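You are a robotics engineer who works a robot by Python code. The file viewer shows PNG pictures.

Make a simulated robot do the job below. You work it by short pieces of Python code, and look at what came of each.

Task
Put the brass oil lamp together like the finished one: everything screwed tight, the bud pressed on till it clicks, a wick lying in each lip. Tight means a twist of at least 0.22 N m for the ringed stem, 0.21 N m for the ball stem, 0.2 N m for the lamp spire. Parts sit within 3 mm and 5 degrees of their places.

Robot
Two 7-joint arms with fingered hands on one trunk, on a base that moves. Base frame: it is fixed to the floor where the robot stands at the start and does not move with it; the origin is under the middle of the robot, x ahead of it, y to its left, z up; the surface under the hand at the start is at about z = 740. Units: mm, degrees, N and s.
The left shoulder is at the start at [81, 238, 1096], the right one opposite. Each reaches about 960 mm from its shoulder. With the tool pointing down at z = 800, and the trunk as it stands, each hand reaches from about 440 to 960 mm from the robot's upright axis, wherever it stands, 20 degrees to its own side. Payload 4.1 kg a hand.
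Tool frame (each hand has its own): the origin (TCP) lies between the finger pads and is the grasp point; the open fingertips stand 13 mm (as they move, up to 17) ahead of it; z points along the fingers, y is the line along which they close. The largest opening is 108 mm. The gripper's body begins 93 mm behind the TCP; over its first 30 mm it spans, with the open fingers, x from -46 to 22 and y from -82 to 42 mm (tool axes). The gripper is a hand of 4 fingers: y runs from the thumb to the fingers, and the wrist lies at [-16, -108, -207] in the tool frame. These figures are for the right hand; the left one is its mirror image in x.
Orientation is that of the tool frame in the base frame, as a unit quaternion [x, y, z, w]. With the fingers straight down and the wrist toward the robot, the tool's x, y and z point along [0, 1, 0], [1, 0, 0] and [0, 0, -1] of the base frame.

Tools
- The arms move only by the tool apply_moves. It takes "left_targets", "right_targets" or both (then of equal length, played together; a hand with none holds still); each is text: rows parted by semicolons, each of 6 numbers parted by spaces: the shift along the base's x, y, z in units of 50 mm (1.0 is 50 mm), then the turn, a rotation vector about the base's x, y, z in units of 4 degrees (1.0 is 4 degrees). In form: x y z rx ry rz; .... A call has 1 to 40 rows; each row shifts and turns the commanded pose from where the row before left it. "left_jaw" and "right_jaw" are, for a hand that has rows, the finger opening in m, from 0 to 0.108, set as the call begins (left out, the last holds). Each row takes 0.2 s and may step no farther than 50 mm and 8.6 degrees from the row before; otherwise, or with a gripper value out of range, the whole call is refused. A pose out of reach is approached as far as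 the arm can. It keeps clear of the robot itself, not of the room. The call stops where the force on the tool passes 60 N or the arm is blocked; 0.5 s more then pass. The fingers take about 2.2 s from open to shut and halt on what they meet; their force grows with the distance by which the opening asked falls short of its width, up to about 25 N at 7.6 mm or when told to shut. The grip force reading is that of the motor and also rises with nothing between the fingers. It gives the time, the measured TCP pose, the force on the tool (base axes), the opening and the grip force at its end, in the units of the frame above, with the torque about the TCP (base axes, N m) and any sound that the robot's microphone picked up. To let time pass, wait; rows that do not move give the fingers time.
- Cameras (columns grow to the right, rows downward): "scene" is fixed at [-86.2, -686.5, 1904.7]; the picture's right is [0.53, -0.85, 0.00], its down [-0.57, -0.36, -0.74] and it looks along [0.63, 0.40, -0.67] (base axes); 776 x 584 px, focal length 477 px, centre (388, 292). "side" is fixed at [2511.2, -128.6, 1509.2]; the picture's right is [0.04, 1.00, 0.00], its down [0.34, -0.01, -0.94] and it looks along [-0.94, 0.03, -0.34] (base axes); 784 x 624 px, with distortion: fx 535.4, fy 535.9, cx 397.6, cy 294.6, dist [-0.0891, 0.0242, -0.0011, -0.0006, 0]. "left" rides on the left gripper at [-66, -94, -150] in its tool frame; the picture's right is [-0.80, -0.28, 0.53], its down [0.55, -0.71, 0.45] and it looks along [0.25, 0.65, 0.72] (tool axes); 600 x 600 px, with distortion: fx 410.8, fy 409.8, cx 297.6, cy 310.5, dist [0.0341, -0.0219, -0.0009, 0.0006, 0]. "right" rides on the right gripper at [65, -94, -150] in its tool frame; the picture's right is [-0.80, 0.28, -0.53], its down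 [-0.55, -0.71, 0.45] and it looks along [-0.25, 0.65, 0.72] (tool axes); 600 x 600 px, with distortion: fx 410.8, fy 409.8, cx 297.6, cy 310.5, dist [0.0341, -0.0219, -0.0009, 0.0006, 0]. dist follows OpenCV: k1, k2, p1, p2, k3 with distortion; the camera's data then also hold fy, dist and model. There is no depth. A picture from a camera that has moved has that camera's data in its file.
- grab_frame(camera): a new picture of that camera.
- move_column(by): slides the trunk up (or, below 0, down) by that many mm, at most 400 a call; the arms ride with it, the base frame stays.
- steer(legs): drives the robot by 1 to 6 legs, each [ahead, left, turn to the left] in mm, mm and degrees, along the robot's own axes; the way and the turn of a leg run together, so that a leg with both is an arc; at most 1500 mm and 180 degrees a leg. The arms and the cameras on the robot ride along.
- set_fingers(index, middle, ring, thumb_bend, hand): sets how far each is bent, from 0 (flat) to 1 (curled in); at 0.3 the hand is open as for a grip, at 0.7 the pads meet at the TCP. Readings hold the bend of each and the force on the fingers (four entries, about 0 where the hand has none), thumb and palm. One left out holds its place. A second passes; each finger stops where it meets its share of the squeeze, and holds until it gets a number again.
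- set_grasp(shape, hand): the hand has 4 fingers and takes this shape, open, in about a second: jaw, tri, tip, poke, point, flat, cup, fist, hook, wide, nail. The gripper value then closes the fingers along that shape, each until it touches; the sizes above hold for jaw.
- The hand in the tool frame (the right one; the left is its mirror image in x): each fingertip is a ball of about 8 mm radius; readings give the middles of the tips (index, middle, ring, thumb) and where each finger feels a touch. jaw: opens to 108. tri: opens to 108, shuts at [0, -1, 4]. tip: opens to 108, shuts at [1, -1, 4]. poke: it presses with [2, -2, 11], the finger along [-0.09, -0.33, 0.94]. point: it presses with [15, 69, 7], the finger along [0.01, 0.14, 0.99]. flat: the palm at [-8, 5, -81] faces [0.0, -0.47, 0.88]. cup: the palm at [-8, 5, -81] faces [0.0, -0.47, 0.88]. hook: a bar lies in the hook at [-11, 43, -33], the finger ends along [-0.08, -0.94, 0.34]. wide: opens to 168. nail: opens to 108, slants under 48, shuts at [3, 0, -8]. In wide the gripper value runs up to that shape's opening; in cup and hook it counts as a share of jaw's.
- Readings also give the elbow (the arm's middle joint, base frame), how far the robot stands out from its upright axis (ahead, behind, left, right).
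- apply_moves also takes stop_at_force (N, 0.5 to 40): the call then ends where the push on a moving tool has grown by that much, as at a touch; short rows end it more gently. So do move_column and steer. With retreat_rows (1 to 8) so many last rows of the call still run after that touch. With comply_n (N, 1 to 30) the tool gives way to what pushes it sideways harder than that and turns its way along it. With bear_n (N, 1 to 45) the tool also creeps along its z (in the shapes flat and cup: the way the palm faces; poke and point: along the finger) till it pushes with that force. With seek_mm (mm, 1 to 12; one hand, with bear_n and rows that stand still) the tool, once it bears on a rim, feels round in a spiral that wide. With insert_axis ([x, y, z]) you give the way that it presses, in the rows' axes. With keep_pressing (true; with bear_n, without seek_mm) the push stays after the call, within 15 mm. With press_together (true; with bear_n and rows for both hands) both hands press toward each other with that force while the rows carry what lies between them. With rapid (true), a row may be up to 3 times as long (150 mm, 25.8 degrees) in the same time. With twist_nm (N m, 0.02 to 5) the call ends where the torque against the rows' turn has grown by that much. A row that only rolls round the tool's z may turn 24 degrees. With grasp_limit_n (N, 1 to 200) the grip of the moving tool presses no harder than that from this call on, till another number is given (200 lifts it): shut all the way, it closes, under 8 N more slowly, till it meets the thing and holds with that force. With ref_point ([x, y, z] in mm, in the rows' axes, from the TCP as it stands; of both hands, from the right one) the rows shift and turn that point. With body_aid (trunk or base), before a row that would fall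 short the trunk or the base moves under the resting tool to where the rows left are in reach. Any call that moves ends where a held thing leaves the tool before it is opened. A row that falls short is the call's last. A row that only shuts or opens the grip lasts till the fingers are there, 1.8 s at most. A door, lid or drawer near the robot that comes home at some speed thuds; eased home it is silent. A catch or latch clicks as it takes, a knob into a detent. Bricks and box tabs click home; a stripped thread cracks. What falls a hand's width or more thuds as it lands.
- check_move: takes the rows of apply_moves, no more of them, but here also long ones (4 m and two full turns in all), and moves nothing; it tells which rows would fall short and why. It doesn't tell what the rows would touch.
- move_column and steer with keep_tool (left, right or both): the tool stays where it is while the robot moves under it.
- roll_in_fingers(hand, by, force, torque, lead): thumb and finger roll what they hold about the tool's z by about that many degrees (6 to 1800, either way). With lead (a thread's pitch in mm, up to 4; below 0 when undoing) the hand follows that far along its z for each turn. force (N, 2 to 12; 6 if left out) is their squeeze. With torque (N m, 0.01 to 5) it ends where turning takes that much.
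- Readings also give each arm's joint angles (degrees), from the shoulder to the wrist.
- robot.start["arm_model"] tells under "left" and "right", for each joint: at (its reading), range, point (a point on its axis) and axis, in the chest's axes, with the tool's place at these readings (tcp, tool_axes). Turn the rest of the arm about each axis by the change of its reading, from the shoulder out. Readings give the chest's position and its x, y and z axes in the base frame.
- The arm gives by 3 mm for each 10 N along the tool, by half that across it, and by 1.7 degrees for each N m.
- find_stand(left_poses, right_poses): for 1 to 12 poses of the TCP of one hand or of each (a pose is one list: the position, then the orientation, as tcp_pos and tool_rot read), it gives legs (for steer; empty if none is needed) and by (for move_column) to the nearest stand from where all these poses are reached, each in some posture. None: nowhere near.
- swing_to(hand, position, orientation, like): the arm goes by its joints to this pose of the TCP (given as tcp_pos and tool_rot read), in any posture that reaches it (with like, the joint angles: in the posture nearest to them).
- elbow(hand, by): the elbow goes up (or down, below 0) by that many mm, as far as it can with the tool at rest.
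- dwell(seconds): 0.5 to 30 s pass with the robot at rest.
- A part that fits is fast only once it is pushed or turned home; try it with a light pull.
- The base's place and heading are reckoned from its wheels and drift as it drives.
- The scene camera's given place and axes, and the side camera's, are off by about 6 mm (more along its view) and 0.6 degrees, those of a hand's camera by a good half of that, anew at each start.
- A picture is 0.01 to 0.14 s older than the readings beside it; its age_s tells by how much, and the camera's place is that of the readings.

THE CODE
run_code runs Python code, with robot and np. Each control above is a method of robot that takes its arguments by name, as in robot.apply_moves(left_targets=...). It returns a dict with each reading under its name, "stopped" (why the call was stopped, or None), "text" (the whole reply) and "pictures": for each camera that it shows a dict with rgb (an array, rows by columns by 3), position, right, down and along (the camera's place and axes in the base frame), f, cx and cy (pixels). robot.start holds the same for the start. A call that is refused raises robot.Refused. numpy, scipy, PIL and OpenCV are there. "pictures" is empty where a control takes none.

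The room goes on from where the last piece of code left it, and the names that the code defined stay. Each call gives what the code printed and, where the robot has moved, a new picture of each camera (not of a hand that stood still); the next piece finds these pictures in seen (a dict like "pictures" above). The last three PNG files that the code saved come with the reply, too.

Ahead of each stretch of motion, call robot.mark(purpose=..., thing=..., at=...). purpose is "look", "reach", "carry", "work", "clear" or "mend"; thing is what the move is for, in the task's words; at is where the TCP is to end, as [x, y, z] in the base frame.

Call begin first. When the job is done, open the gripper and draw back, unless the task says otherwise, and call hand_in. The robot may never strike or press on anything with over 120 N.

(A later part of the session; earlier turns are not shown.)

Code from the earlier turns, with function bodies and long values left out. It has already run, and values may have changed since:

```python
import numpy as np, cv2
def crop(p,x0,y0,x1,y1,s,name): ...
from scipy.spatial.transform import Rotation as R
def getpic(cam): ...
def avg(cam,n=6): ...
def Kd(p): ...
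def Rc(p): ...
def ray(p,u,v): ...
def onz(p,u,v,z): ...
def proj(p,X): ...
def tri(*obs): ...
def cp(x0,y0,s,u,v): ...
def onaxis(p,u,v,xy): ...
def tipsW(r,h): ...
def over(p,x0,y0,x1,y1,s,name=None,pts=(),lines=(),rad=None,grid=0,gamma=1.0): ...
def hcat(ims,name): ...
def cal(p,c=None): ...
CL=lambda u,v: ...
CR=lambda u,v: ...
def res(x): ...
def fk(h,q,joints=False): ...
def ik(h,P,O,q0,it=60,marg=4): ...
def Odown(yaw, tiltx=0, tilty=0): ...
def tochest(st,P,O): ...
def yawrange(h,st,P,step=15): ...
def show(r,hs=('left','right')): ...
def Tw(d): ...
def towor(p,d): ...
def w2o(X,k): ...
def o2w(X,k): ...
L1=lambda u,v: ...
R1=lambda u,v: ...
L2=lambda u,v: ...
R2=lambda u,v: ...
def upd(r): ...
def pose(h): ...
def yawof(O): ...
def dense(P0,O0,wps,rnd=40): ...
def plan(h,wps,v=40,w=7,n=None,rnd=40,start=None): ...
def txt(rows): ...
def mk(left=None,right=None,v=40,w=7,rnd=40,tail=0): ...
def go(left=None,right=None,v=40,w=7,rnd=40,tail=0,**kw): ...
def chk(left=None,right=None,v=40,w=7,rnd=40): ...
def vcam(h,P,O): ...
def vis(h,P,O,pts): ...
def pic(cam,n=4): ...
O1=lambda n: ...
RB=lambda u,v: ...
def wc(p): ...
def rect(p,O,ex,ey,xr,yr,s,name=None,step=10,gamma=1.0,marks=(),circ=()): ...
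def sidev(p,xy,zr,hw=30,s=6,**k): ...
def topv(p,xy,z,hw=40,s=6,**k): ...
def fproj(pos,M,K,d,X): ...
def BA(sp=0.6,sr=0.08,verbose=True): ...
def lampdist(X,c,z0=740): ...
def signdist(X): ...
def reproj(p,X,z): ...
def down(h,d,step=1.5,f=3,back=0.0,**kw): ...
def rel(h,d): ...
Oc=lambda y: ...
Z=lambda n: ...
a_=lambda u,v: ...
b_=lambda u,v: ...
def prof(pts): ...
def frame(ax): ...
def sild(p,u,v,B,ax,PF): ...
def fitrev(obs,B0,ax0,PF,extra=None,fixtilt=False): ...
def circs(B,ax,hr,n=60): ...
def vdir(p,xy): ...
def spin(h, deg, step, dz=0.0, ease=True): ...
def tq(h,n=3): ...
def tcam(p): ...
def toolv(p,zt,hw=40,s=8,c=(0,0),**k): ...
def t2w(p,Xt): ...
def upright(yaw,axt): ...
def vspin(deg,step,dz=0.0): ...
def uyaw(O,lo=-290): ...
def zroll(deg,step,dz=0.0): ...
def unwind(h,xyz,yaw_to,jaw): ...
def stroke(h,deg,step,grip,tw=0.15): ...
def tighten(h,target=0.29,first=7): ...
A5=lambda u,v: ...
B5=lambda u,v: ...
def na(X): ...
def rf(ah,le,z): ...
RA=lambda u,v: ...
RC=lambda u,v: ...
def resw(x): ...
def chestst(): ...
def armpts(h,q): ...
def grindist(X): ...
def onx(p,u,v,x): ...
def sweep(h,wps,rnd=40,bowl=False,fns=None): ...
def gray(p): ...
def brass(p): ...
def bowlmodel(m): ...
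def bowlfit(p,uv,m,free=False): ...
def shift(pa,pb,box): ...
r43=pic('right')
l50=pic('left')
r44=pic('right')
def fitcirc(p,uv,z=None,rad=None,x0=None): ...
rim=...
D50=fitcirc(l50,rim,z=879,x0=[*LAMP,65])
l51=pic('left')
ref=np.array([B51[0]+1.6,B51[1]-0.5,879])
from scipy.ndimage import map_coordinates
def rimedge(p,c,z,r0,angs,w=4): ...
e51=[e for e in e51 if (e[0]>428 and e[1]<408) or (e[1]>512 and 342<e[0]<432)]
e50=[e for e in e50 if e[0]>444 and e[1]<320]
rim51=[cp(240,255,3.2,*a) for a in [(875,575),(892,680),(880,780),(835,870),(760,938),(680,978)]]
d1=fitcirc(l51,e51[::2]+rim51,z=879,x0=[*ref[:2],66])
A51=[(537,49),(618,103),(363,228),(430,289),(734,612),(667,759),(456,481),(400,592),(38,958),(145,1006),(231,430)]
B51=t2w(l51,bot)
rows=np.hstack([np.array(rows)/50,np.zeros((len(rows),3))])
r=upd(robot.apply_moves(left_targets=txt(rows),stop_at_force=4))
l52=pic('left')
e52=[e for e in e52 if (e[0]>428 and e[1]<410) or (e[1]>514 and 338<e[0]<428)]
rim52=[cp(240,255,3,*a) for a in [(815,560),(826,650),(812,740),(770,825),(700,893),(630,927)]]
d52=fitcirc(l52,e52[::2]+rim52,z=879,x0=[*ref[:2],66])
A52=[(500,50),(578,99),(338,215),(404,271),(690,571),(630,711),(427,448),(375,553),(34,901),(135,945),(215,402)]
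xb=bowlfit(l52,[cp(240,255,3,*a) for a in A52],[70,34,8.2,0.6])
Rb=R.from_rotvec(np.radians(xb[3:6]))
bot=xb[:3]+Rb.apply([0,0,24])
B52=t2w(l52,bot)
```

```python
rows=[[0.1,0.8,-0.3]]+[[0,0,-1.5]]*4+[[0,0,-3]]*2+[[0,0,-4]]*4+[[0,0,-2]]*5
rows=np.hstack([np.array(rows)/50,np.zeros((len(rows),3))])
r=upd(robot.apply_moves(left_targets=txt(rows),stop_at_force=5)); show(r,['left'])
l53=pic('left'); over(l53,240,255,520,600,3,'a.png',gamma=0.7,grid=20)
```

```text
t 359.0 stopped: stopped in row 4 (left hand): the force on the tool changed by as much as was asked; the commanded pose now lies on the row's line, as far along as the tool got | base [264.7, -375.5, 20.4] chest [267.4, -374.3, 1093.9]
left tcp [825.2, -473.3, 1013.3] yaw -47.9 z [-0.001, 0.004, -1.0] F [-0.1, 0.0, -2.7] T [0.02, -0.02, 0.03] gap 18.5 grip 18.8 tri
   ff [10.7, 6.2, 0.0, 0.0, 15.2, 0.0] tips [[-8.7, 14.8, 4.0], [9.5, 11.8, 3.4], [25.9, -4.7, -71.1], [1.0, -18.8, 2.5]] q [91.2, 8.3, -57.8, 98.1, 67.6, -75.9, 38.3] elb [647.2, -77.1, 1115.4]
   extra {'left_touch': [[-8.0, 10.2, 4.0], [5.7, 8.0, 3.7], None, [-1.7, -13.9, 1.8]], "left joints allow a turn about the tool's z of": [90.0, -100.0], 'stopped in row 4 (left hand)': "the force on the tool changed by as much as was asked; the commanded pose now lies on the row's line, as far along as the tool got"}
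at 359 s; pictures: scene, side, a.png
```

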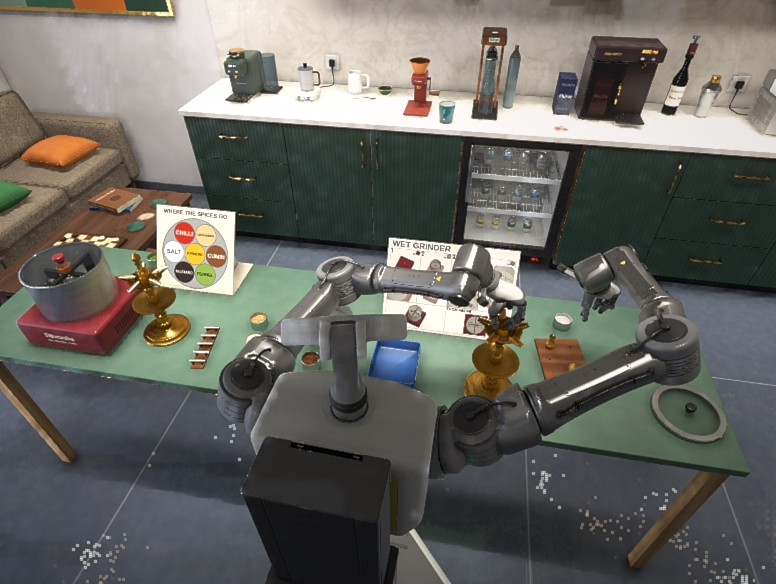

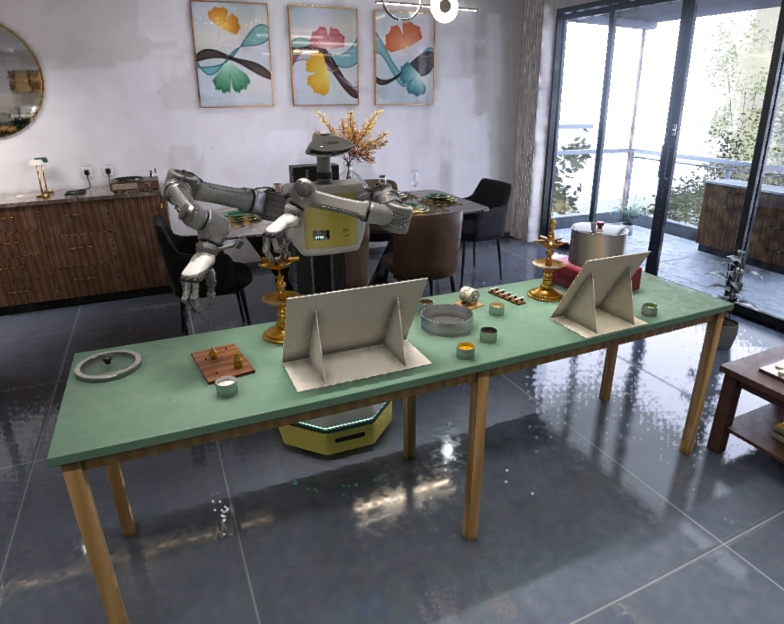

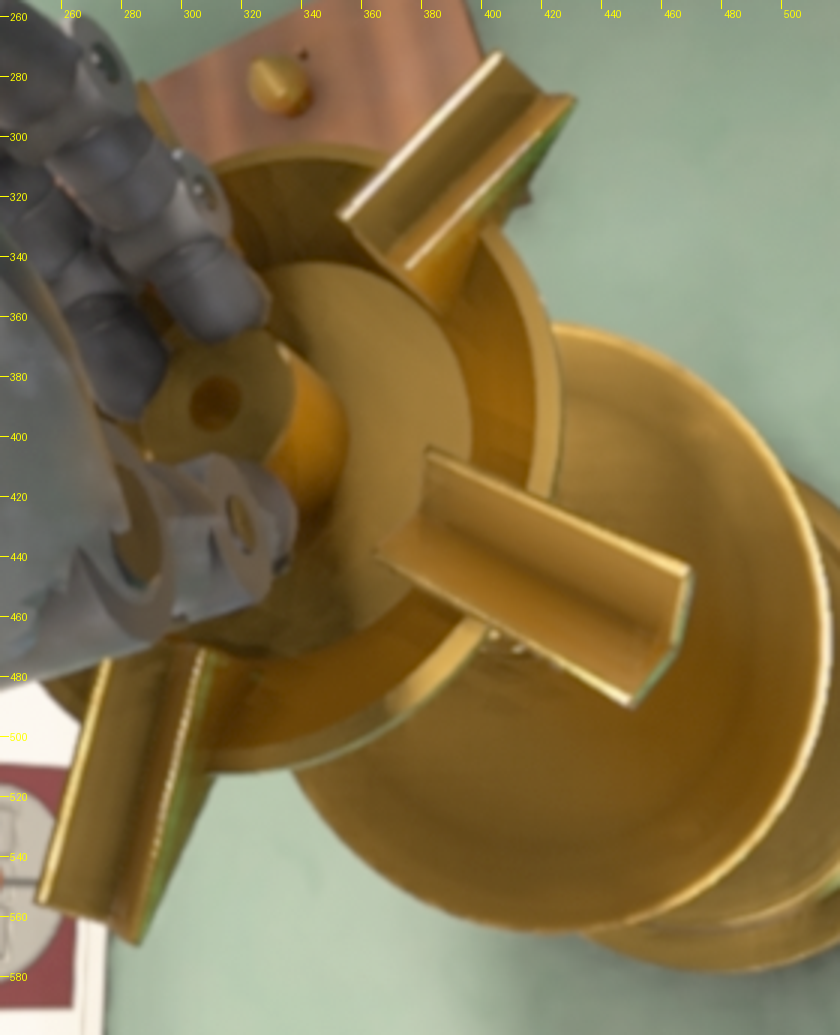

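```python
robot.mark(purpose='work',thing='bowl',at=[825,-474,983])
r=upd(robot.apply_moves(left_targets=Z(2),bear_n=6,seek_mm=3.5)); show(r,['left']); print([l for l in r['text'].split('\n') if not l.startswith(('left','right','chest','robot','stands','trunk','clock'))])
l54=pic('left'); over(l54,240,255,520,600,3,'a.png',gamma=0.7,grid=20)
```

```text
t 383.6 stopped: None | base [264.6, -375.6, 20.3] chest [267.1, -374.4, 1094.0]
left tcp [827.5, -472.5, 980.2] yaw -47.9 z [-0.001, 0.004, -1.0] F [0.0, 0.1, 2.6] T [0.02, -0.01, 0.01] gap 16.6 grip 18.9 tri
   ff [11.2, 4.8, 0.1, 0.0, 16.2, 0.1] tips [[-8.9, 14.4, 4.6], [8.6, 11.0, 3.6], [25.9, -4.7, -71.1], [0.7, -19.8, 3.2]] q [87.6, 7.7, -60.1, 98.8, 64.1, -74.4, 38.3] elb [648.7, -73.4, 1086.0]
   extra {'left_mean force': [0.73, 2.42, 0.58], 'left_touch': [[-8.0, 9.4, 3.9], [6.7, 6.8, 2.7], None, [-1.5, -13.6, 2.2]], 'right_mean force': [-0.02, 0.02, -0.06], "left joints allow a turn about the tool's z of": [90.0, -110.0], 'the left tool went since the first touch': [1.3, 0.3, -0.4]}
['the left tool went since the first touch: [1.3, 0.3, -0.4]']
at 384 s; pictures: scene, left, side, a.png
```

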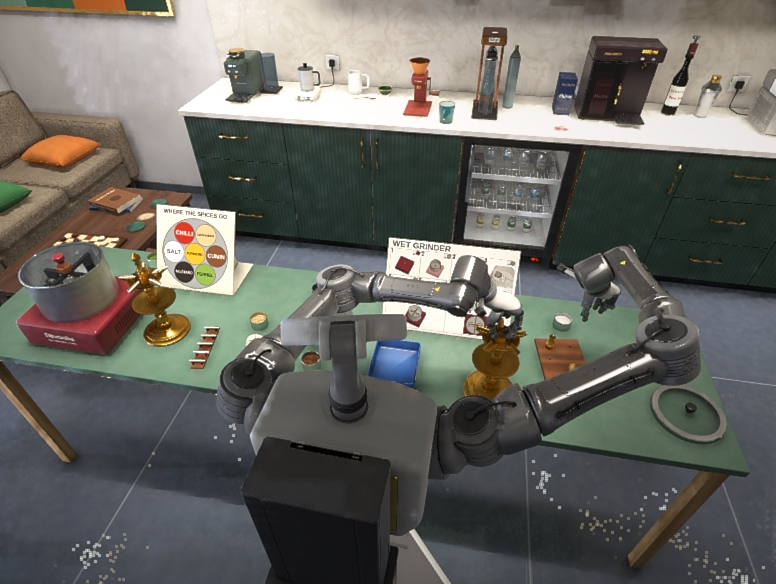

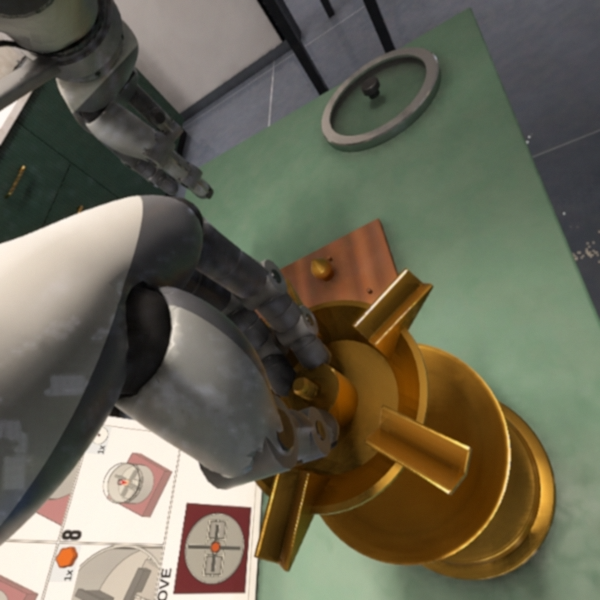

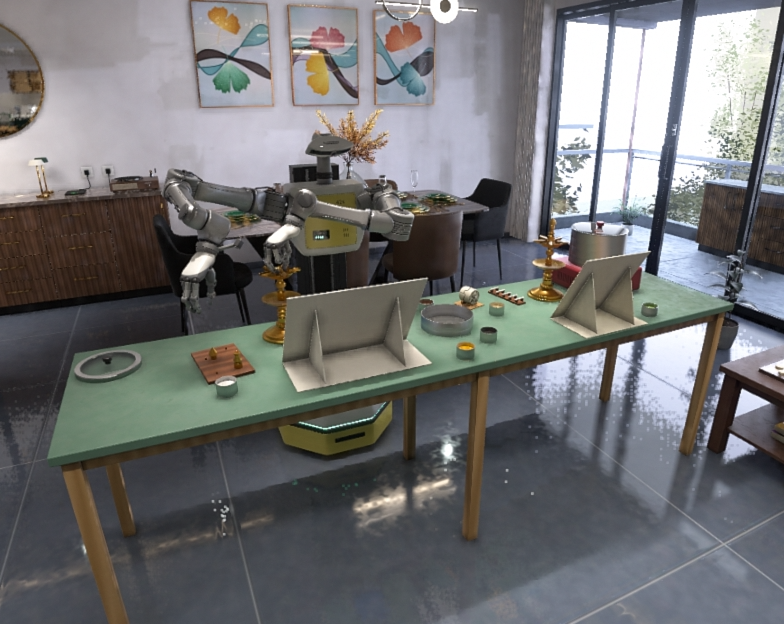

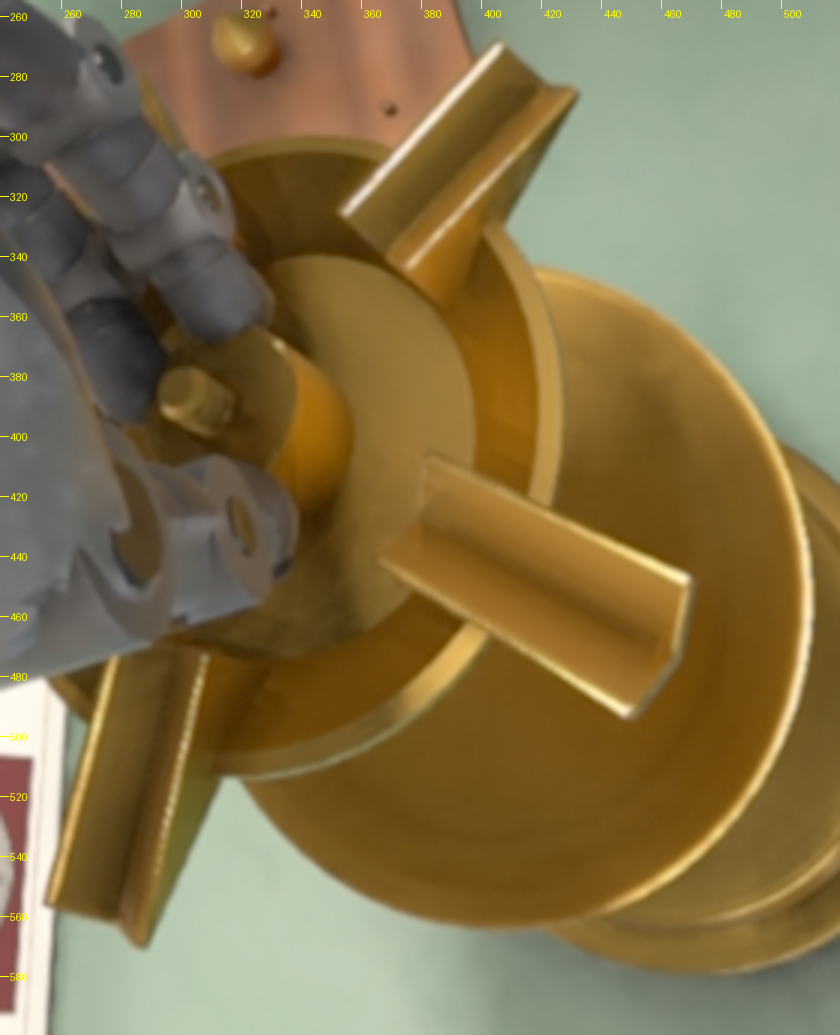

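```python
LAMPL=t2w(l54,(-2.8,-0.5,3.2)); print('lamp by left',LAMPL)
a=over(r44,15,415,95,495,9,grid=10,gamma=0.8); b=over(r44,140,515,220,595,9,grid=10,gamma=0.8); hcat([a,b],'a.png')
LAMP=np.array([824,-472.5])
for yaw in (-8,):
    wr=[((1078,-580,860),Odown(yaw)),((1078.5,-570,763),Odown(yaw))]
    sweep('right',wr,fns={'lamp':lambda X:lampdist(X,LAMP)}); chk(right=wr)
```

```text
lamp by left [ 825.5 -473.9  977.9]
[1073. -652.  952.] -23 True [  99.   85. -106.   81. -102.   60. -115.] ['lamp hand 145 arm 158 bowl 0']
[1074. -640.  937.] -21 True [  98.   84. -106.   82. -102.   58. -115.] ['lamp hand 130 arm 148 bowl 0']
[1075. -628.  922.] -18 True [  96.   83. -106.   82. -103.   56. -116.] ['lamp hand 116 arm 133 bowl 0']
[1075. -616.  906.] -16 True [  95.   82. -106.   82. -103.   54. -116.] ['lamp hand 102 arm 119 bowl 0']
[1076. -604.  891.] -13 True [  94.   81. -106.   82. -104.   51. -116.] ['lamp hand 90 arm 105 bowl 0']
[1077. -593.  875.] -11 True [  92.   79. -106.   82. -104.   49. -117.] ['lamp hand 80 arm 91 bowl 0']
[1078. -585.  858.] -9 True [  91.   78. -107.   82. -105.   47. -116.] ['lamp hand 70 arm 78 bowl 0']
[1078. -579.  840.] -8 True [  90.   76. -107.   81. -106.   45. -115.] ['lamp hand 59 arm 67 bowl 0']
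[1078. -576.  821.] -8 True [  88.   75. -107.   81. -108.   44. -113.] ['lamp hand 50 arm 58 bowl 0']
[1078. -574.  802.] -8 True [  86.   74. -107.   80. -109.   43. -111.] ['lamp hand 43 arm 51 bowl 0']
[1078. -572.  782.] -8 True [  85.   72. -108.   79. -111.   41. -110.] ['lamp hand 41 arm 47 bowl 0']
[1078. -570.  763.] -8 True [  83.   71. -108.   78. -112.   40. -108.] ['lamp hand 39 arm 42 bowl 0']
every row is in reach
right fingertips at the last pose, as now bent (base frame): [[1111.0, -564.0, 758.0], [1108.0, -583.0, 758.0], [1067.0, -595.0, 822.0], [1046.0, -568.0, 759.0]]
at 384 s; pictures: scene, side, a.png
```

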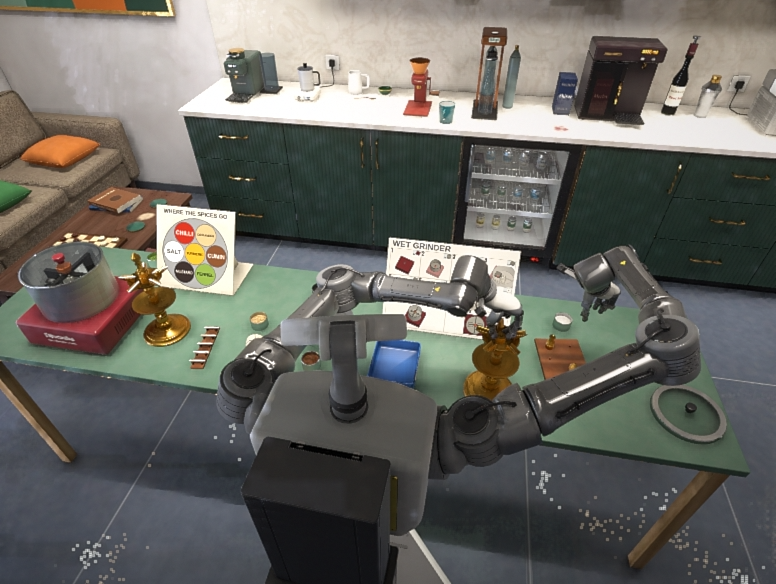

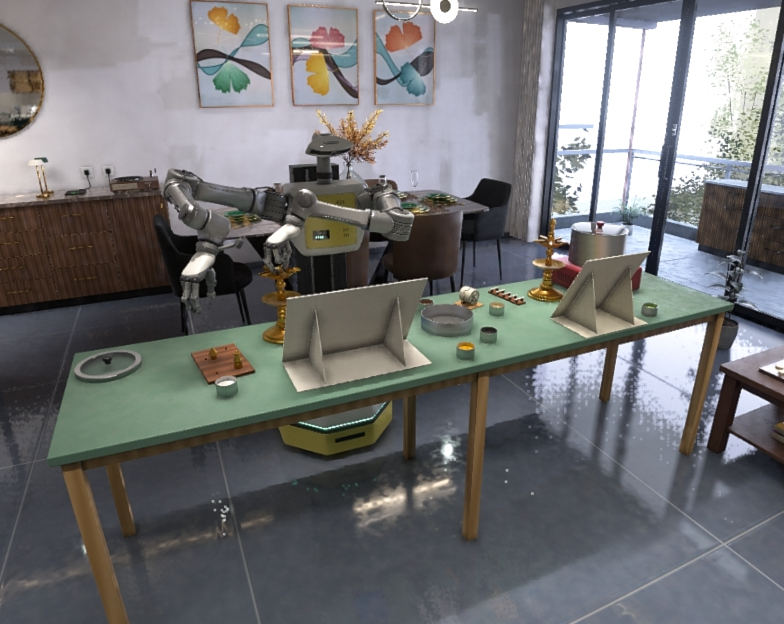

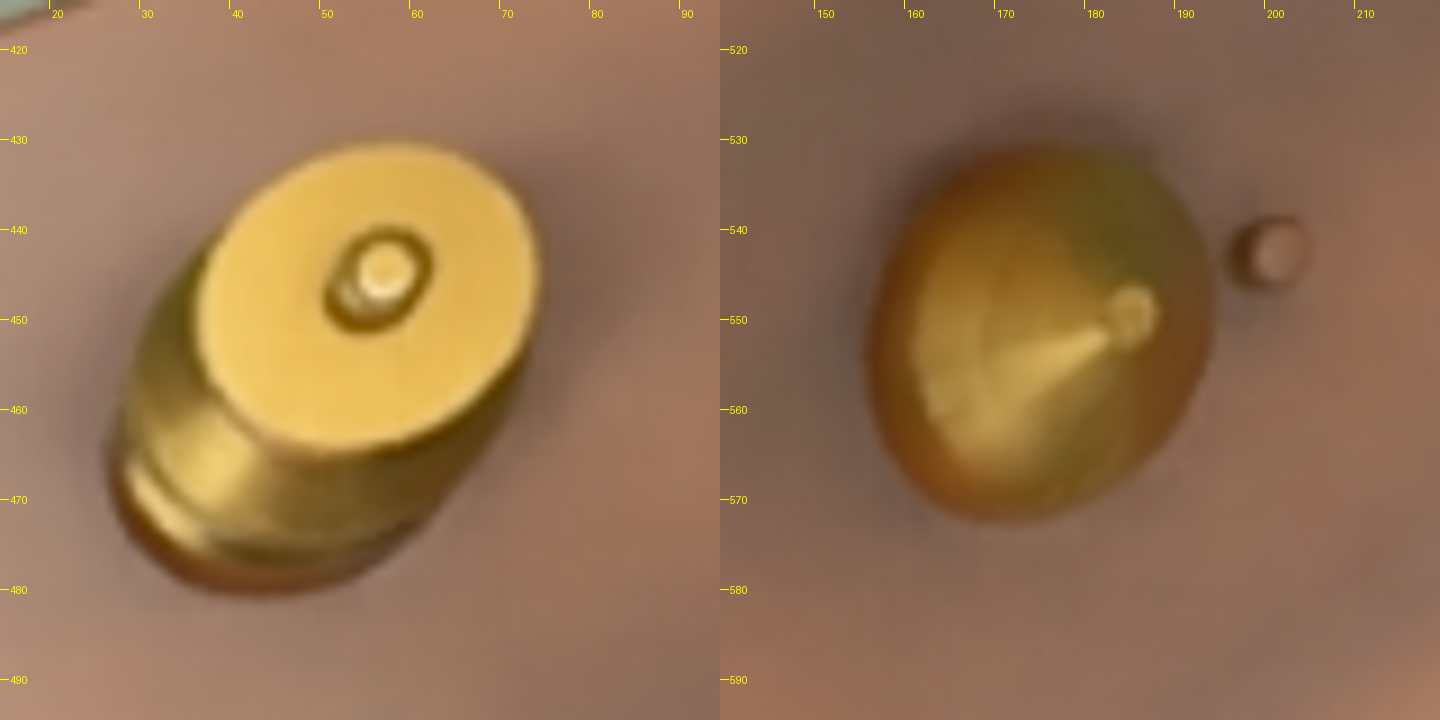

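```python
u=cp(15,415,9,387,271); SP=onz(r44,*u,808); print('spire',SP,tri((r44,*u),(r43,*cp(170,290,6,367,176))))
u=cp(140,515,9,1130-720,315); BUD=onz(r44,*u,786); print('bud',BUD)
robot.mark(purpose='clear',thing='bowl',at=[806,-248,995])
P,O=pose('left')
rows=np.vstack([np.zeros((2,6)),[[0,0,3/50,0,0,0],[0,0,7/50,0,0,0]]])
Pv=np.array([810,-250,995.]); wl=[(P+[0,0,45],O),((822,-380,1030),Odown(-54)),(Pv,Odown(-60))]
rl=np.vstack([rows,plan('left',wl,v=34,rnd=25,start=(P+[0,0,10],O))])
wr=[((SP[0],SP[1]-6,862),Odown(-8)),((SP[0],SP[1],828),Odown(-8))]
rr=plan('right',wr,v=22,rnd=25); rr=np.vstack([np.zeros((len(rl)-len(rr),6)),rr]); print(len(rl))
vis('left',Pv,Odown(-60),{'stud':(*LAMP,989),'top':(*LAMP,1060),'bowl':(*LAMP,960)})
r=upd(robot.apply_moves(left_targets=txt(rl),left_jaw=0.030,right_targets=txt(rr),right_jaw=0.045)); show(r)
l55=pic('left'); r45=pic('right')
sidev(r45,SP,(735,820),hw=30,s=9,name='a.png',gamma=0.8)
sidev(l55,LAMP,(930,1010),hw=85,s=7,name='b.png',gamma=0.8)
```

```text
spire [1073.3 -570.9  808. ] (array([1076.6, -569.7,  799.7]), [2.3, 2.3])
bud [1015.  -662.1  786. ]
14
left [ 810. -250.  995.] -60 stud(337,88) m88 d335 | top(281,-12) m-12 d309 | bowl(355,120) m120 d350
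t 388.4 stopped: None | base [264.7, -375.6, 20.3] chest [267.8, -372.8, 1094.3]
left tcp [808.5, -249.8, 991.5] yaw -59.9 z [0.0, -0.008, -1.0] F [0.1, 0.2, 0.2] T [-0.02, -0.03, 0.0] gap 31.7 grip 0.0 tri
   ff [0.0, 0.0, 0.0, 0.0, 0.0, 0.1] tips [[-9.6, 22.3, 4.8], [9.9, 21.9, 4.2], [26.5, -7.8, -60.2], [1.2, -23.6, 3.6]] q [75.0, 33.7, -47.5, 113.1, 83.3, -76.2, 10.2] elb [574.3, 105.0, 1064.1]
right tcp [1071.9, -569.8, 825.8] yaw -7.9 z [-0.0, -0.003, -1.0] F [0.4, 0.5, -1.2] T [-0.03, -0.03, 0.0] gap 45.8 grip 0.0 tri
   ff [0.0, 0.0, 0.1, 0.0, 0.1, 0.0] tips [[9.3, 29.5, 4.0], [-8.2, 30.5, 3.9], [-27.3, -7.7, -58.4], [-2.5, -29.9, 2.9]] q [89.0, 76.4, -106.7, 82.9, -108.7, 45.2, -112.3] elb [743.8, -766.4, 1197.5]
   extra {"left joints allow a turn about the tool's z of": [170.0, -180.0], "right joints allow a turn about the tool's z of": [120.0, -20.0]}
at 388 s; pictures: scene, right, left, side, a.png, b.png
```

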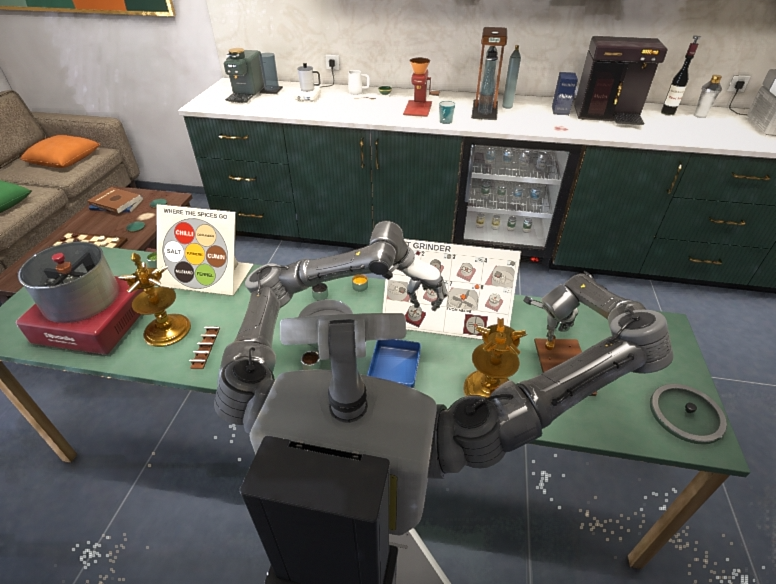

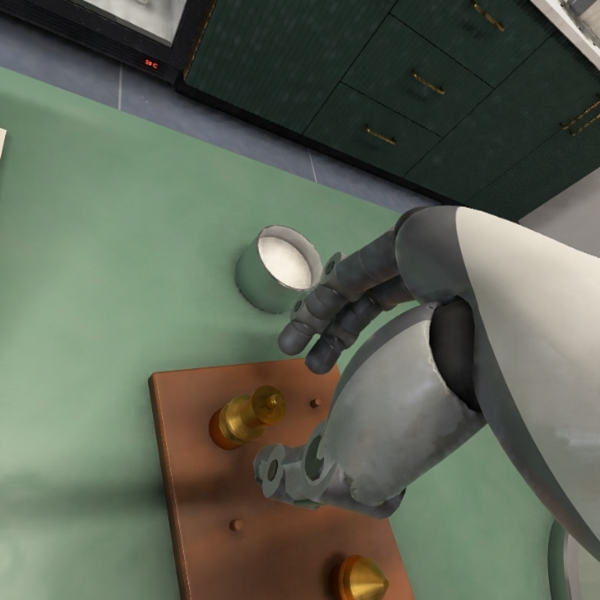

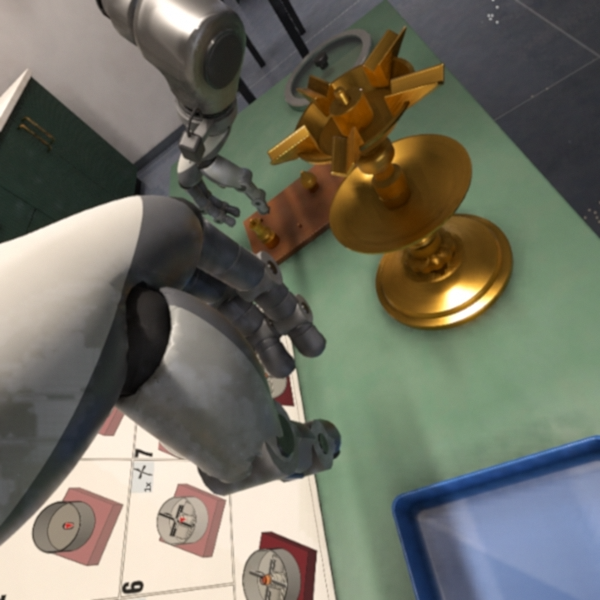

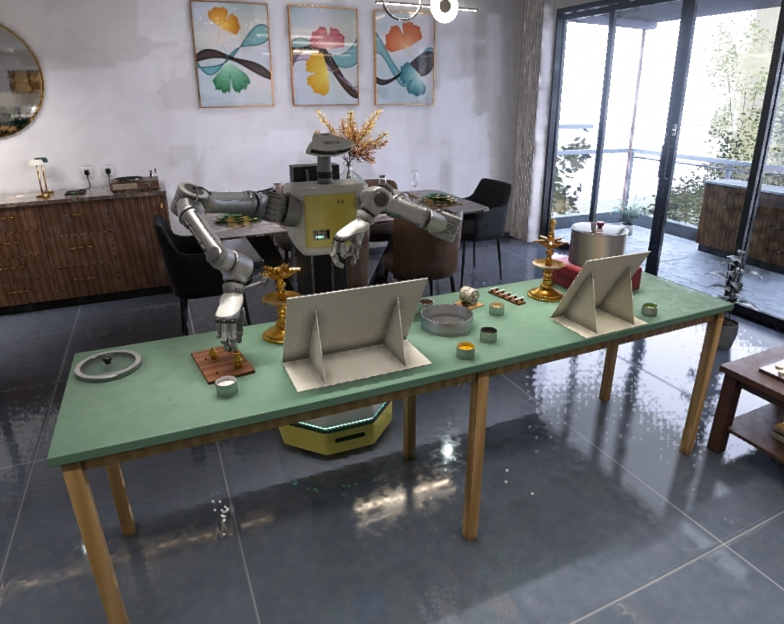

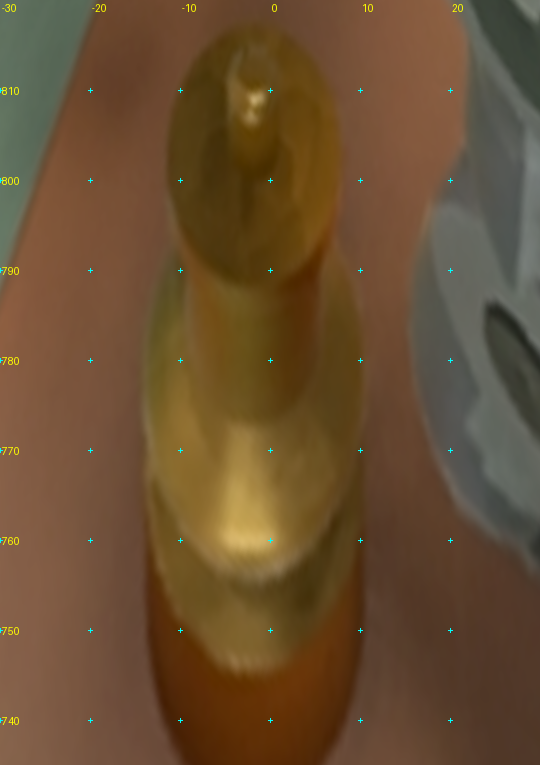

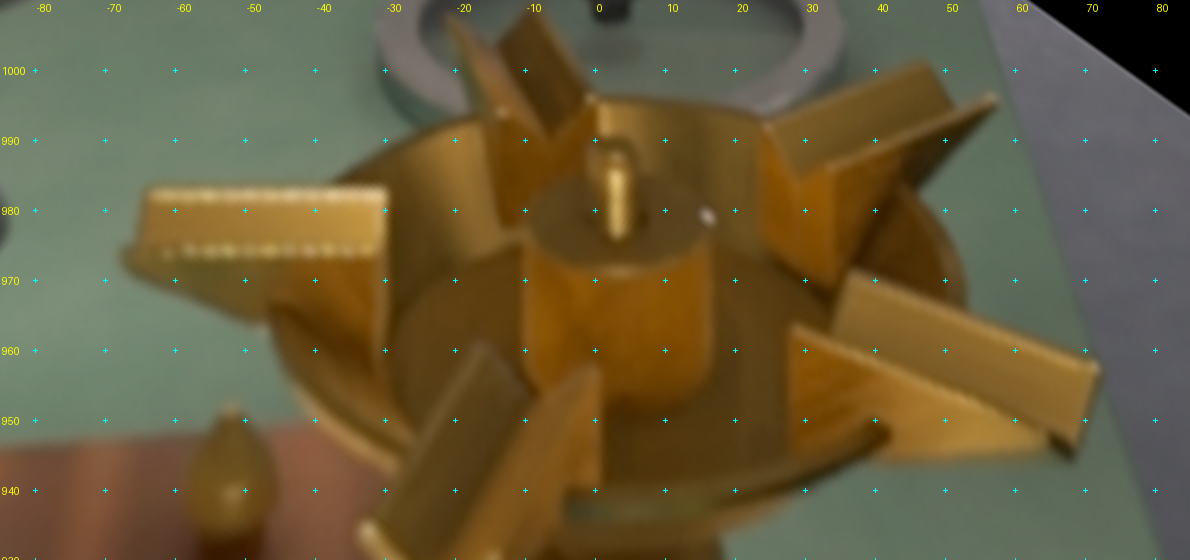

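```python
v=vdir(r45,SP); fw=np.array([-v[1],v[0]]); SP2=SP[:2]+1.9*fw-1.7*v; T0=t2w(r45,(0,0,0)); print(SP2,T0,fw)
O=Odown(-8); tgt=np.array([*SP2,0])+O@np.array([0,1.3,0]); d=np.array([tgt[0]-T0[0],tgt[1]-T0[1],764.3-(T0[2]+pose('right')[0][2])/2]); print(d)
P=pose('right')[0]
robot.mark(purpose='reach',thing='lamp spire',at=[float(x) for x in P+d])
r=go(right=[(P+[d[0],d[1],-25],O),(P+d,O)],v=20,rnd=10)
r46=pic('right')
a=toolv(r46,-2,hw=35,s=9,gamma=0.8,circ=[(0,-1.3,12.3)]); b=over(r46,230,290,380,480,4,gamma=0.7,pts=[t2w(r46,t) for t in r46['tips'][[0,1,3]]],rad=8); hcat([a,b],'a.png')
```

```text
[1075.8 -571. ] [1073.6 -570.5  827.3] [ 0.7 -0.7]
[  3.5  -0.6 -62.2]
t 389.9 stopped: None | base [264.7, -375.5, 20.3] chest [267.9, -373.2, 1094.2]
right tcp [1076.9, -571.5, 765.3] yaw -8.0 z [0.001, -0.002, -1.0] F [-0.3, 0.4, 0.3] T [-0.04, 0.0, 0.02] gap 45.8 grip 0.1 tri
   ff [0.0, 0.0, 0.1, 0.1, 0.1, 0.0] tips [[9.3, 29.5, 4.0], [-8.2, 30.5, 3.9], [-27.3, -7.7, -58.4], [-2.5, -29.9, 2.9]] q [83.1, 72.3, -106.8, 79.4, -113.3, 40.7, -107.5] elb [760.8, -751.9, 1165.3]
   extra {"right joints allow a turn about the tool's z of": [110.0, -20.0]}
at 390 s; pictures: scene, right, side, a.png
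```

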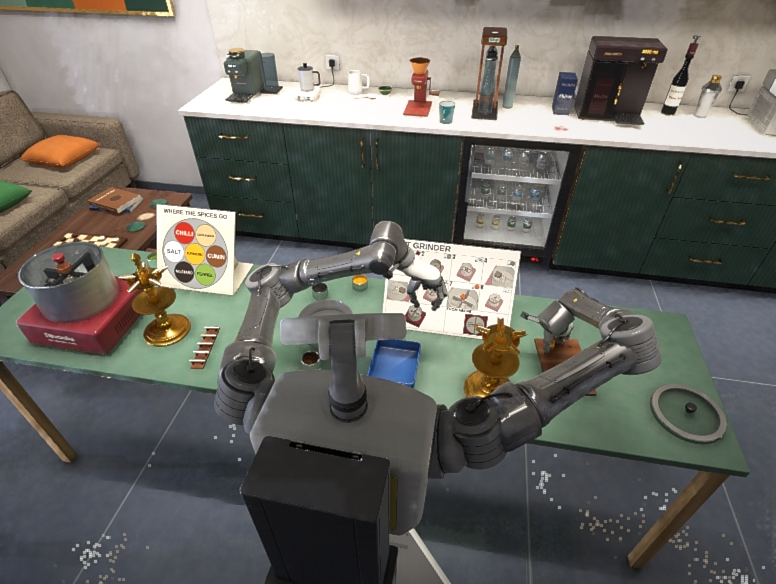

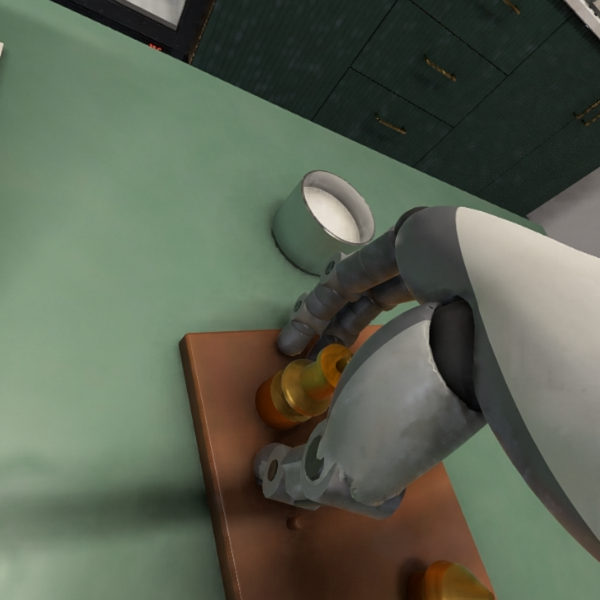

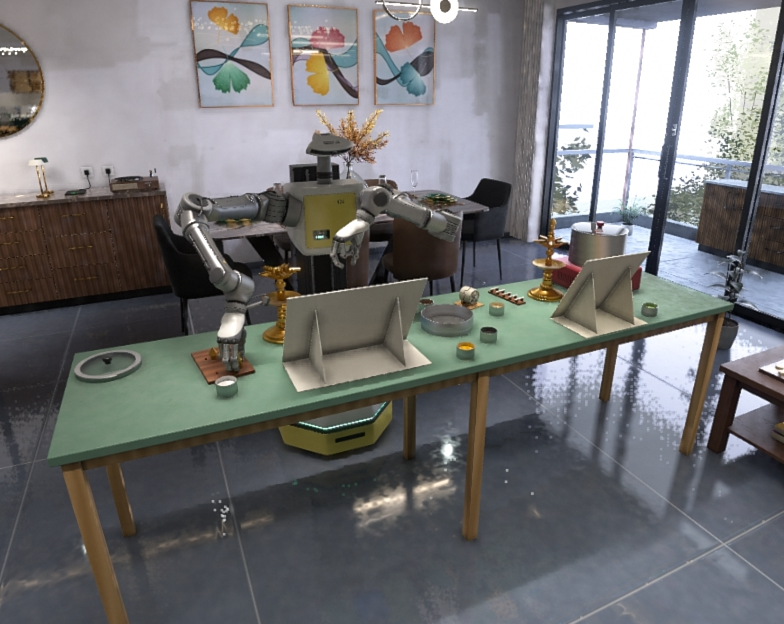

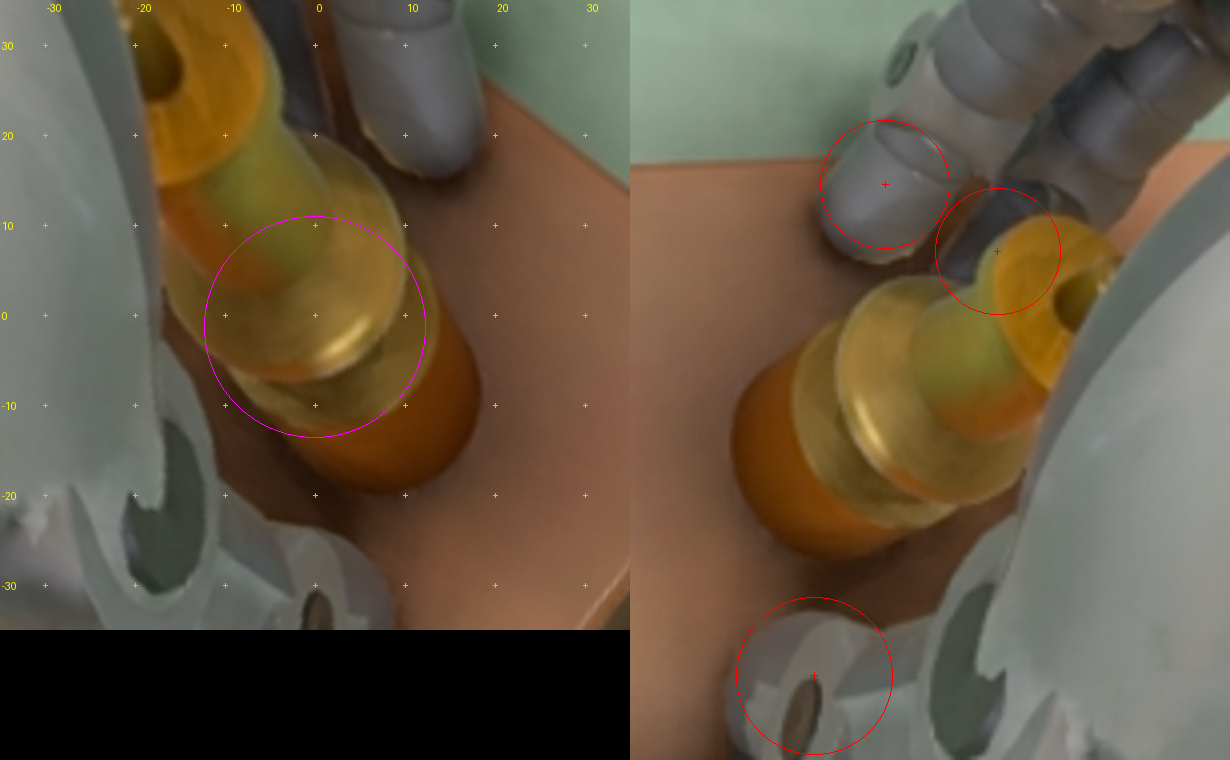

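```python
O=Odown(-8); d=O@np.array([0.7,1.2,1.2])
robot.mark(purpose='reach',thing='lamp spire',at=[1078,-571,763])
r=upd(robot.apply_moves(right_targets=txt([[*(d/50),0,0,0],[0]*6,[0]*6]),right_jaw=0.0,grasp_limit_n=17)); show(r,['right'])
if r['right_grasp_force']<14:
    r=upd(robot.apply_moves(right_targets=Z(1),right_jaw=0.0)); show(r,['right'])
r47=pic('right')
if r['right_finger_gap']>15 and r['right_grasp_force']>12:
    robot.mark(purpose='carry',thing='lamp spire',at=[1078,-571,790])
    r=upd(robot.apply_moves(right_targets=txt([[0,0,k/50,0,0,0] for k in (2,4,6,8,6)]),stop_at_force=8)); show(r,['right'])
r48=pic('right')
hcat([over(p,230,300,380,460,5,gamma=0.7,grid=20) for p in (r47,r48)],'a.png')
```

```text
t 390.9 stopped: None | base [264.7, -375.5, 20.3] chest [267.9, -373.2, 1094.2]
right tcp [1077.9, -572.1, 765.2] yaw -8.0 z [0.001, -0.002, -1.0] F [0.7, -0.4, 1.3] T [0.02, -0.02, 0.02] gap 28.8 grip 0.0 tri
   ff [1.2, 0.0, 0.0, 0.0, 0.0, 0.0] tips [[8.9, 23.3, 4.2], [-8.3, 17.1, 3.9], [-27.3, -7.7, -58.4], [-0.5, -22.9, 2.2]] q [83.0, 72.2, -106.8, 79.0, -113.1, 40.6, -107.8] elb [761.6, -749.2, 1165.5]
   extra {'left_mean force': [-0.39, -0.27, -0.15], 'right_mean force': [0.33, 0.13, 1.34], 'right_touch': [[14.1, 21.6, 12.9], None, None, None], "right joints allow a turn about the tool's z of": [110.0, -20.0]}
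t 391.6 stopped: None | base [264.7, -375.5, 20.3] chest [267.8, -373.2, 1094.2]
right tcp [1078.0, -572.3, 765.6] yaw -8.0 z [0.001, -0.002, -1.0] F [1.4, 0.3, 2.3] T [0.03, -0.02, 0.0] gap 17.6 grip 15.1 tri
   ff [2.3, 0.8, 0.0, 0.0, 1.2, 0.1] tips [[10.0, 14.6, 4.7], [-8.9, 12.5, 3.7], [-27.3, -7.7, -58.4], [-1.2, -20.9, 3.1]] q [83.0, 72.2, -106.8, 79.0, -113.1, 40.6, -107.8] elb [761.6, -749.2, 1165.5]
   extra {'left_mean force': [-0.21, 0.14, -0.16], 'right_mean force': [0.69, -0.2, 1.39], 'right_touch': [[8.0, 13.8, 10.1], [-4.4, 6.9, 4.1], None, [-0.4, -13.8, 3.2]], "right joints allow a turn about the tool's z of": [110.0, -20.0]}
t 393.3 stopped: None | base [264.7, -375.5, 20.3] chest [268.1, -373.3, 1094.2]
right tcp [1078.8, -570.6, 789.3] yaw -8.0 z [0.001, -0.002, -1.0] F [-0.3, 0.3, -1.0] T [0.0, 0.03, 0.03] gap 13.5 grip 16.7 tri
   ff [7.4, 6.5, 0.0, 0.1, 15.2, 0.1] tips [[9.7, 13.9, 4.0], [-10.1, 9.6, 3.9], [-27.8, -3.8, -70.7], [-0.9, -19.3, 2.8]] q [85.0, 73.8, -106.2, 80.1, -111.1, 42.5, -110.2] elb [753.5, -758.8, 1173.5]
   extra {'right_touch': [[7.6, 8.3, 4.3], [-6.8, 6.7, 3.9], None, [0.1, -13.4, 3.0]], "right joints allow a turn about the tool's z of": [120.0, -20.0]}
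at 393 s; pictures: scene, right, side, a.png
```

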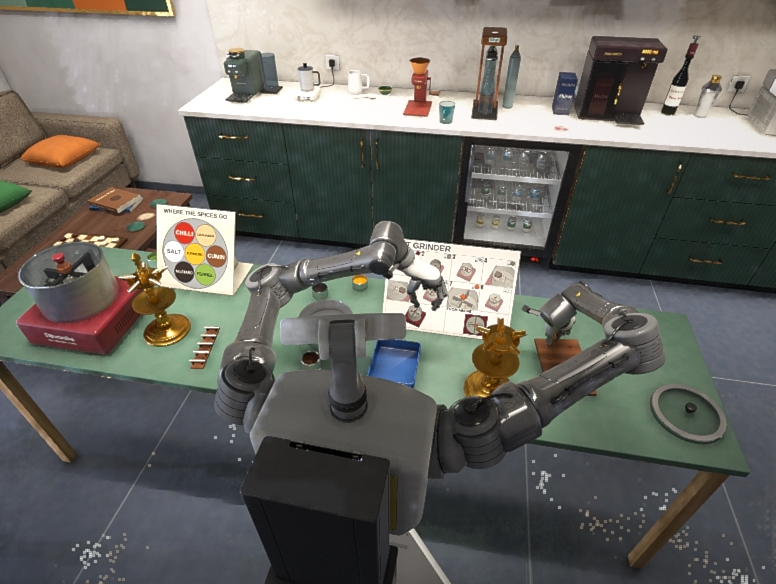

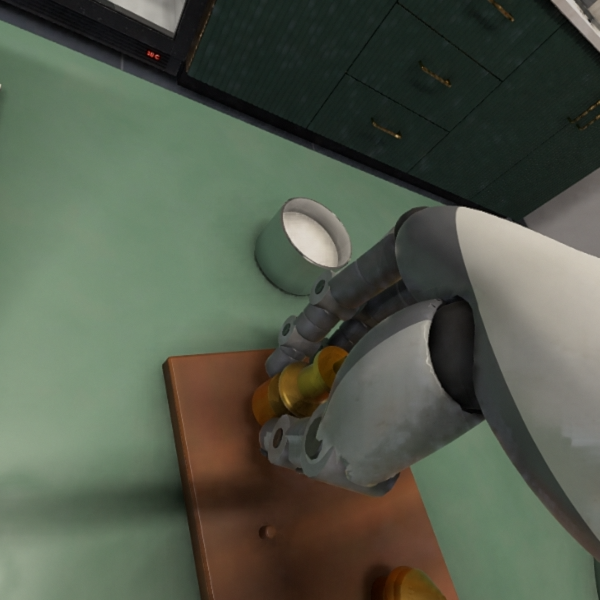

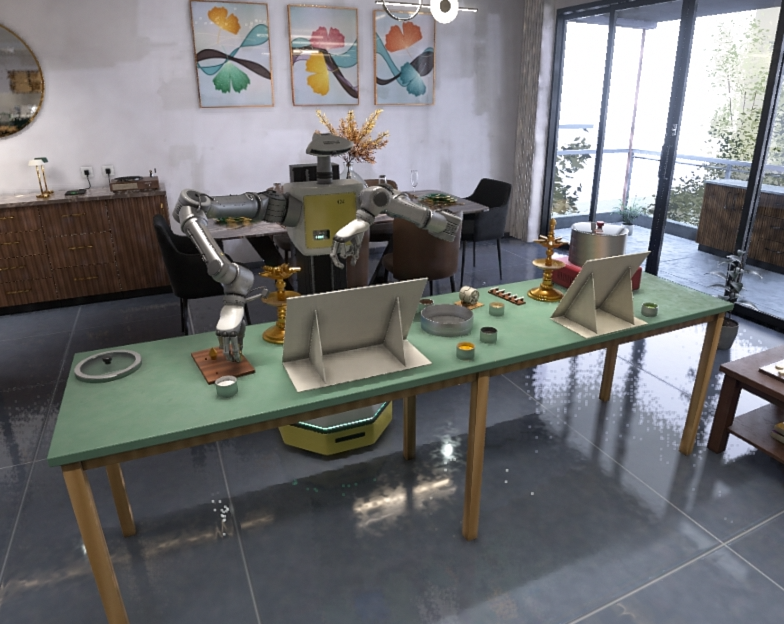

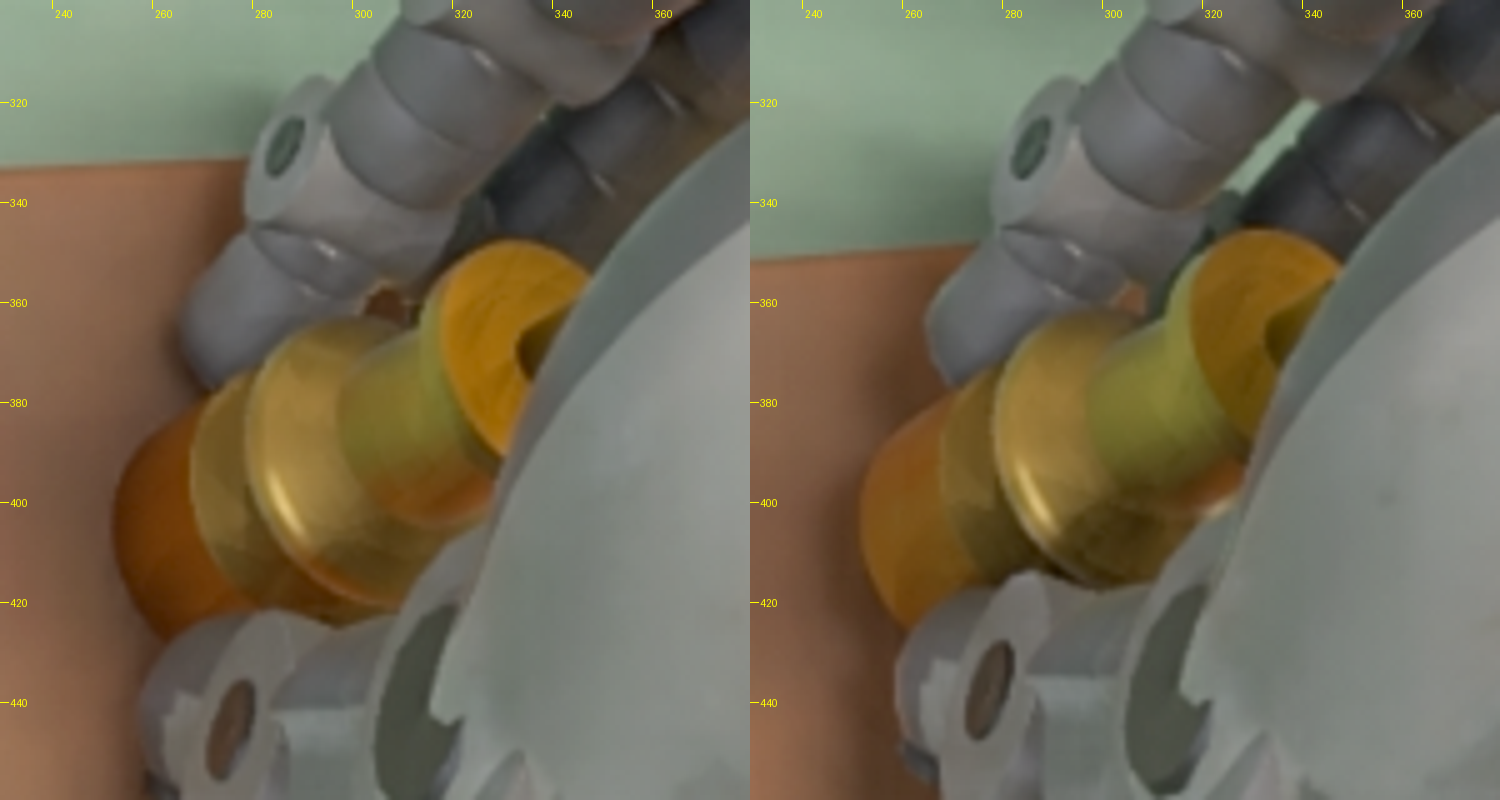

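```python
hcat([over(p,240,330,370,440,7,gamma=0.7,grid=20) for p in (r46,r48)],'a.png')
```

```text
at 393 s; pictures: a.png
```

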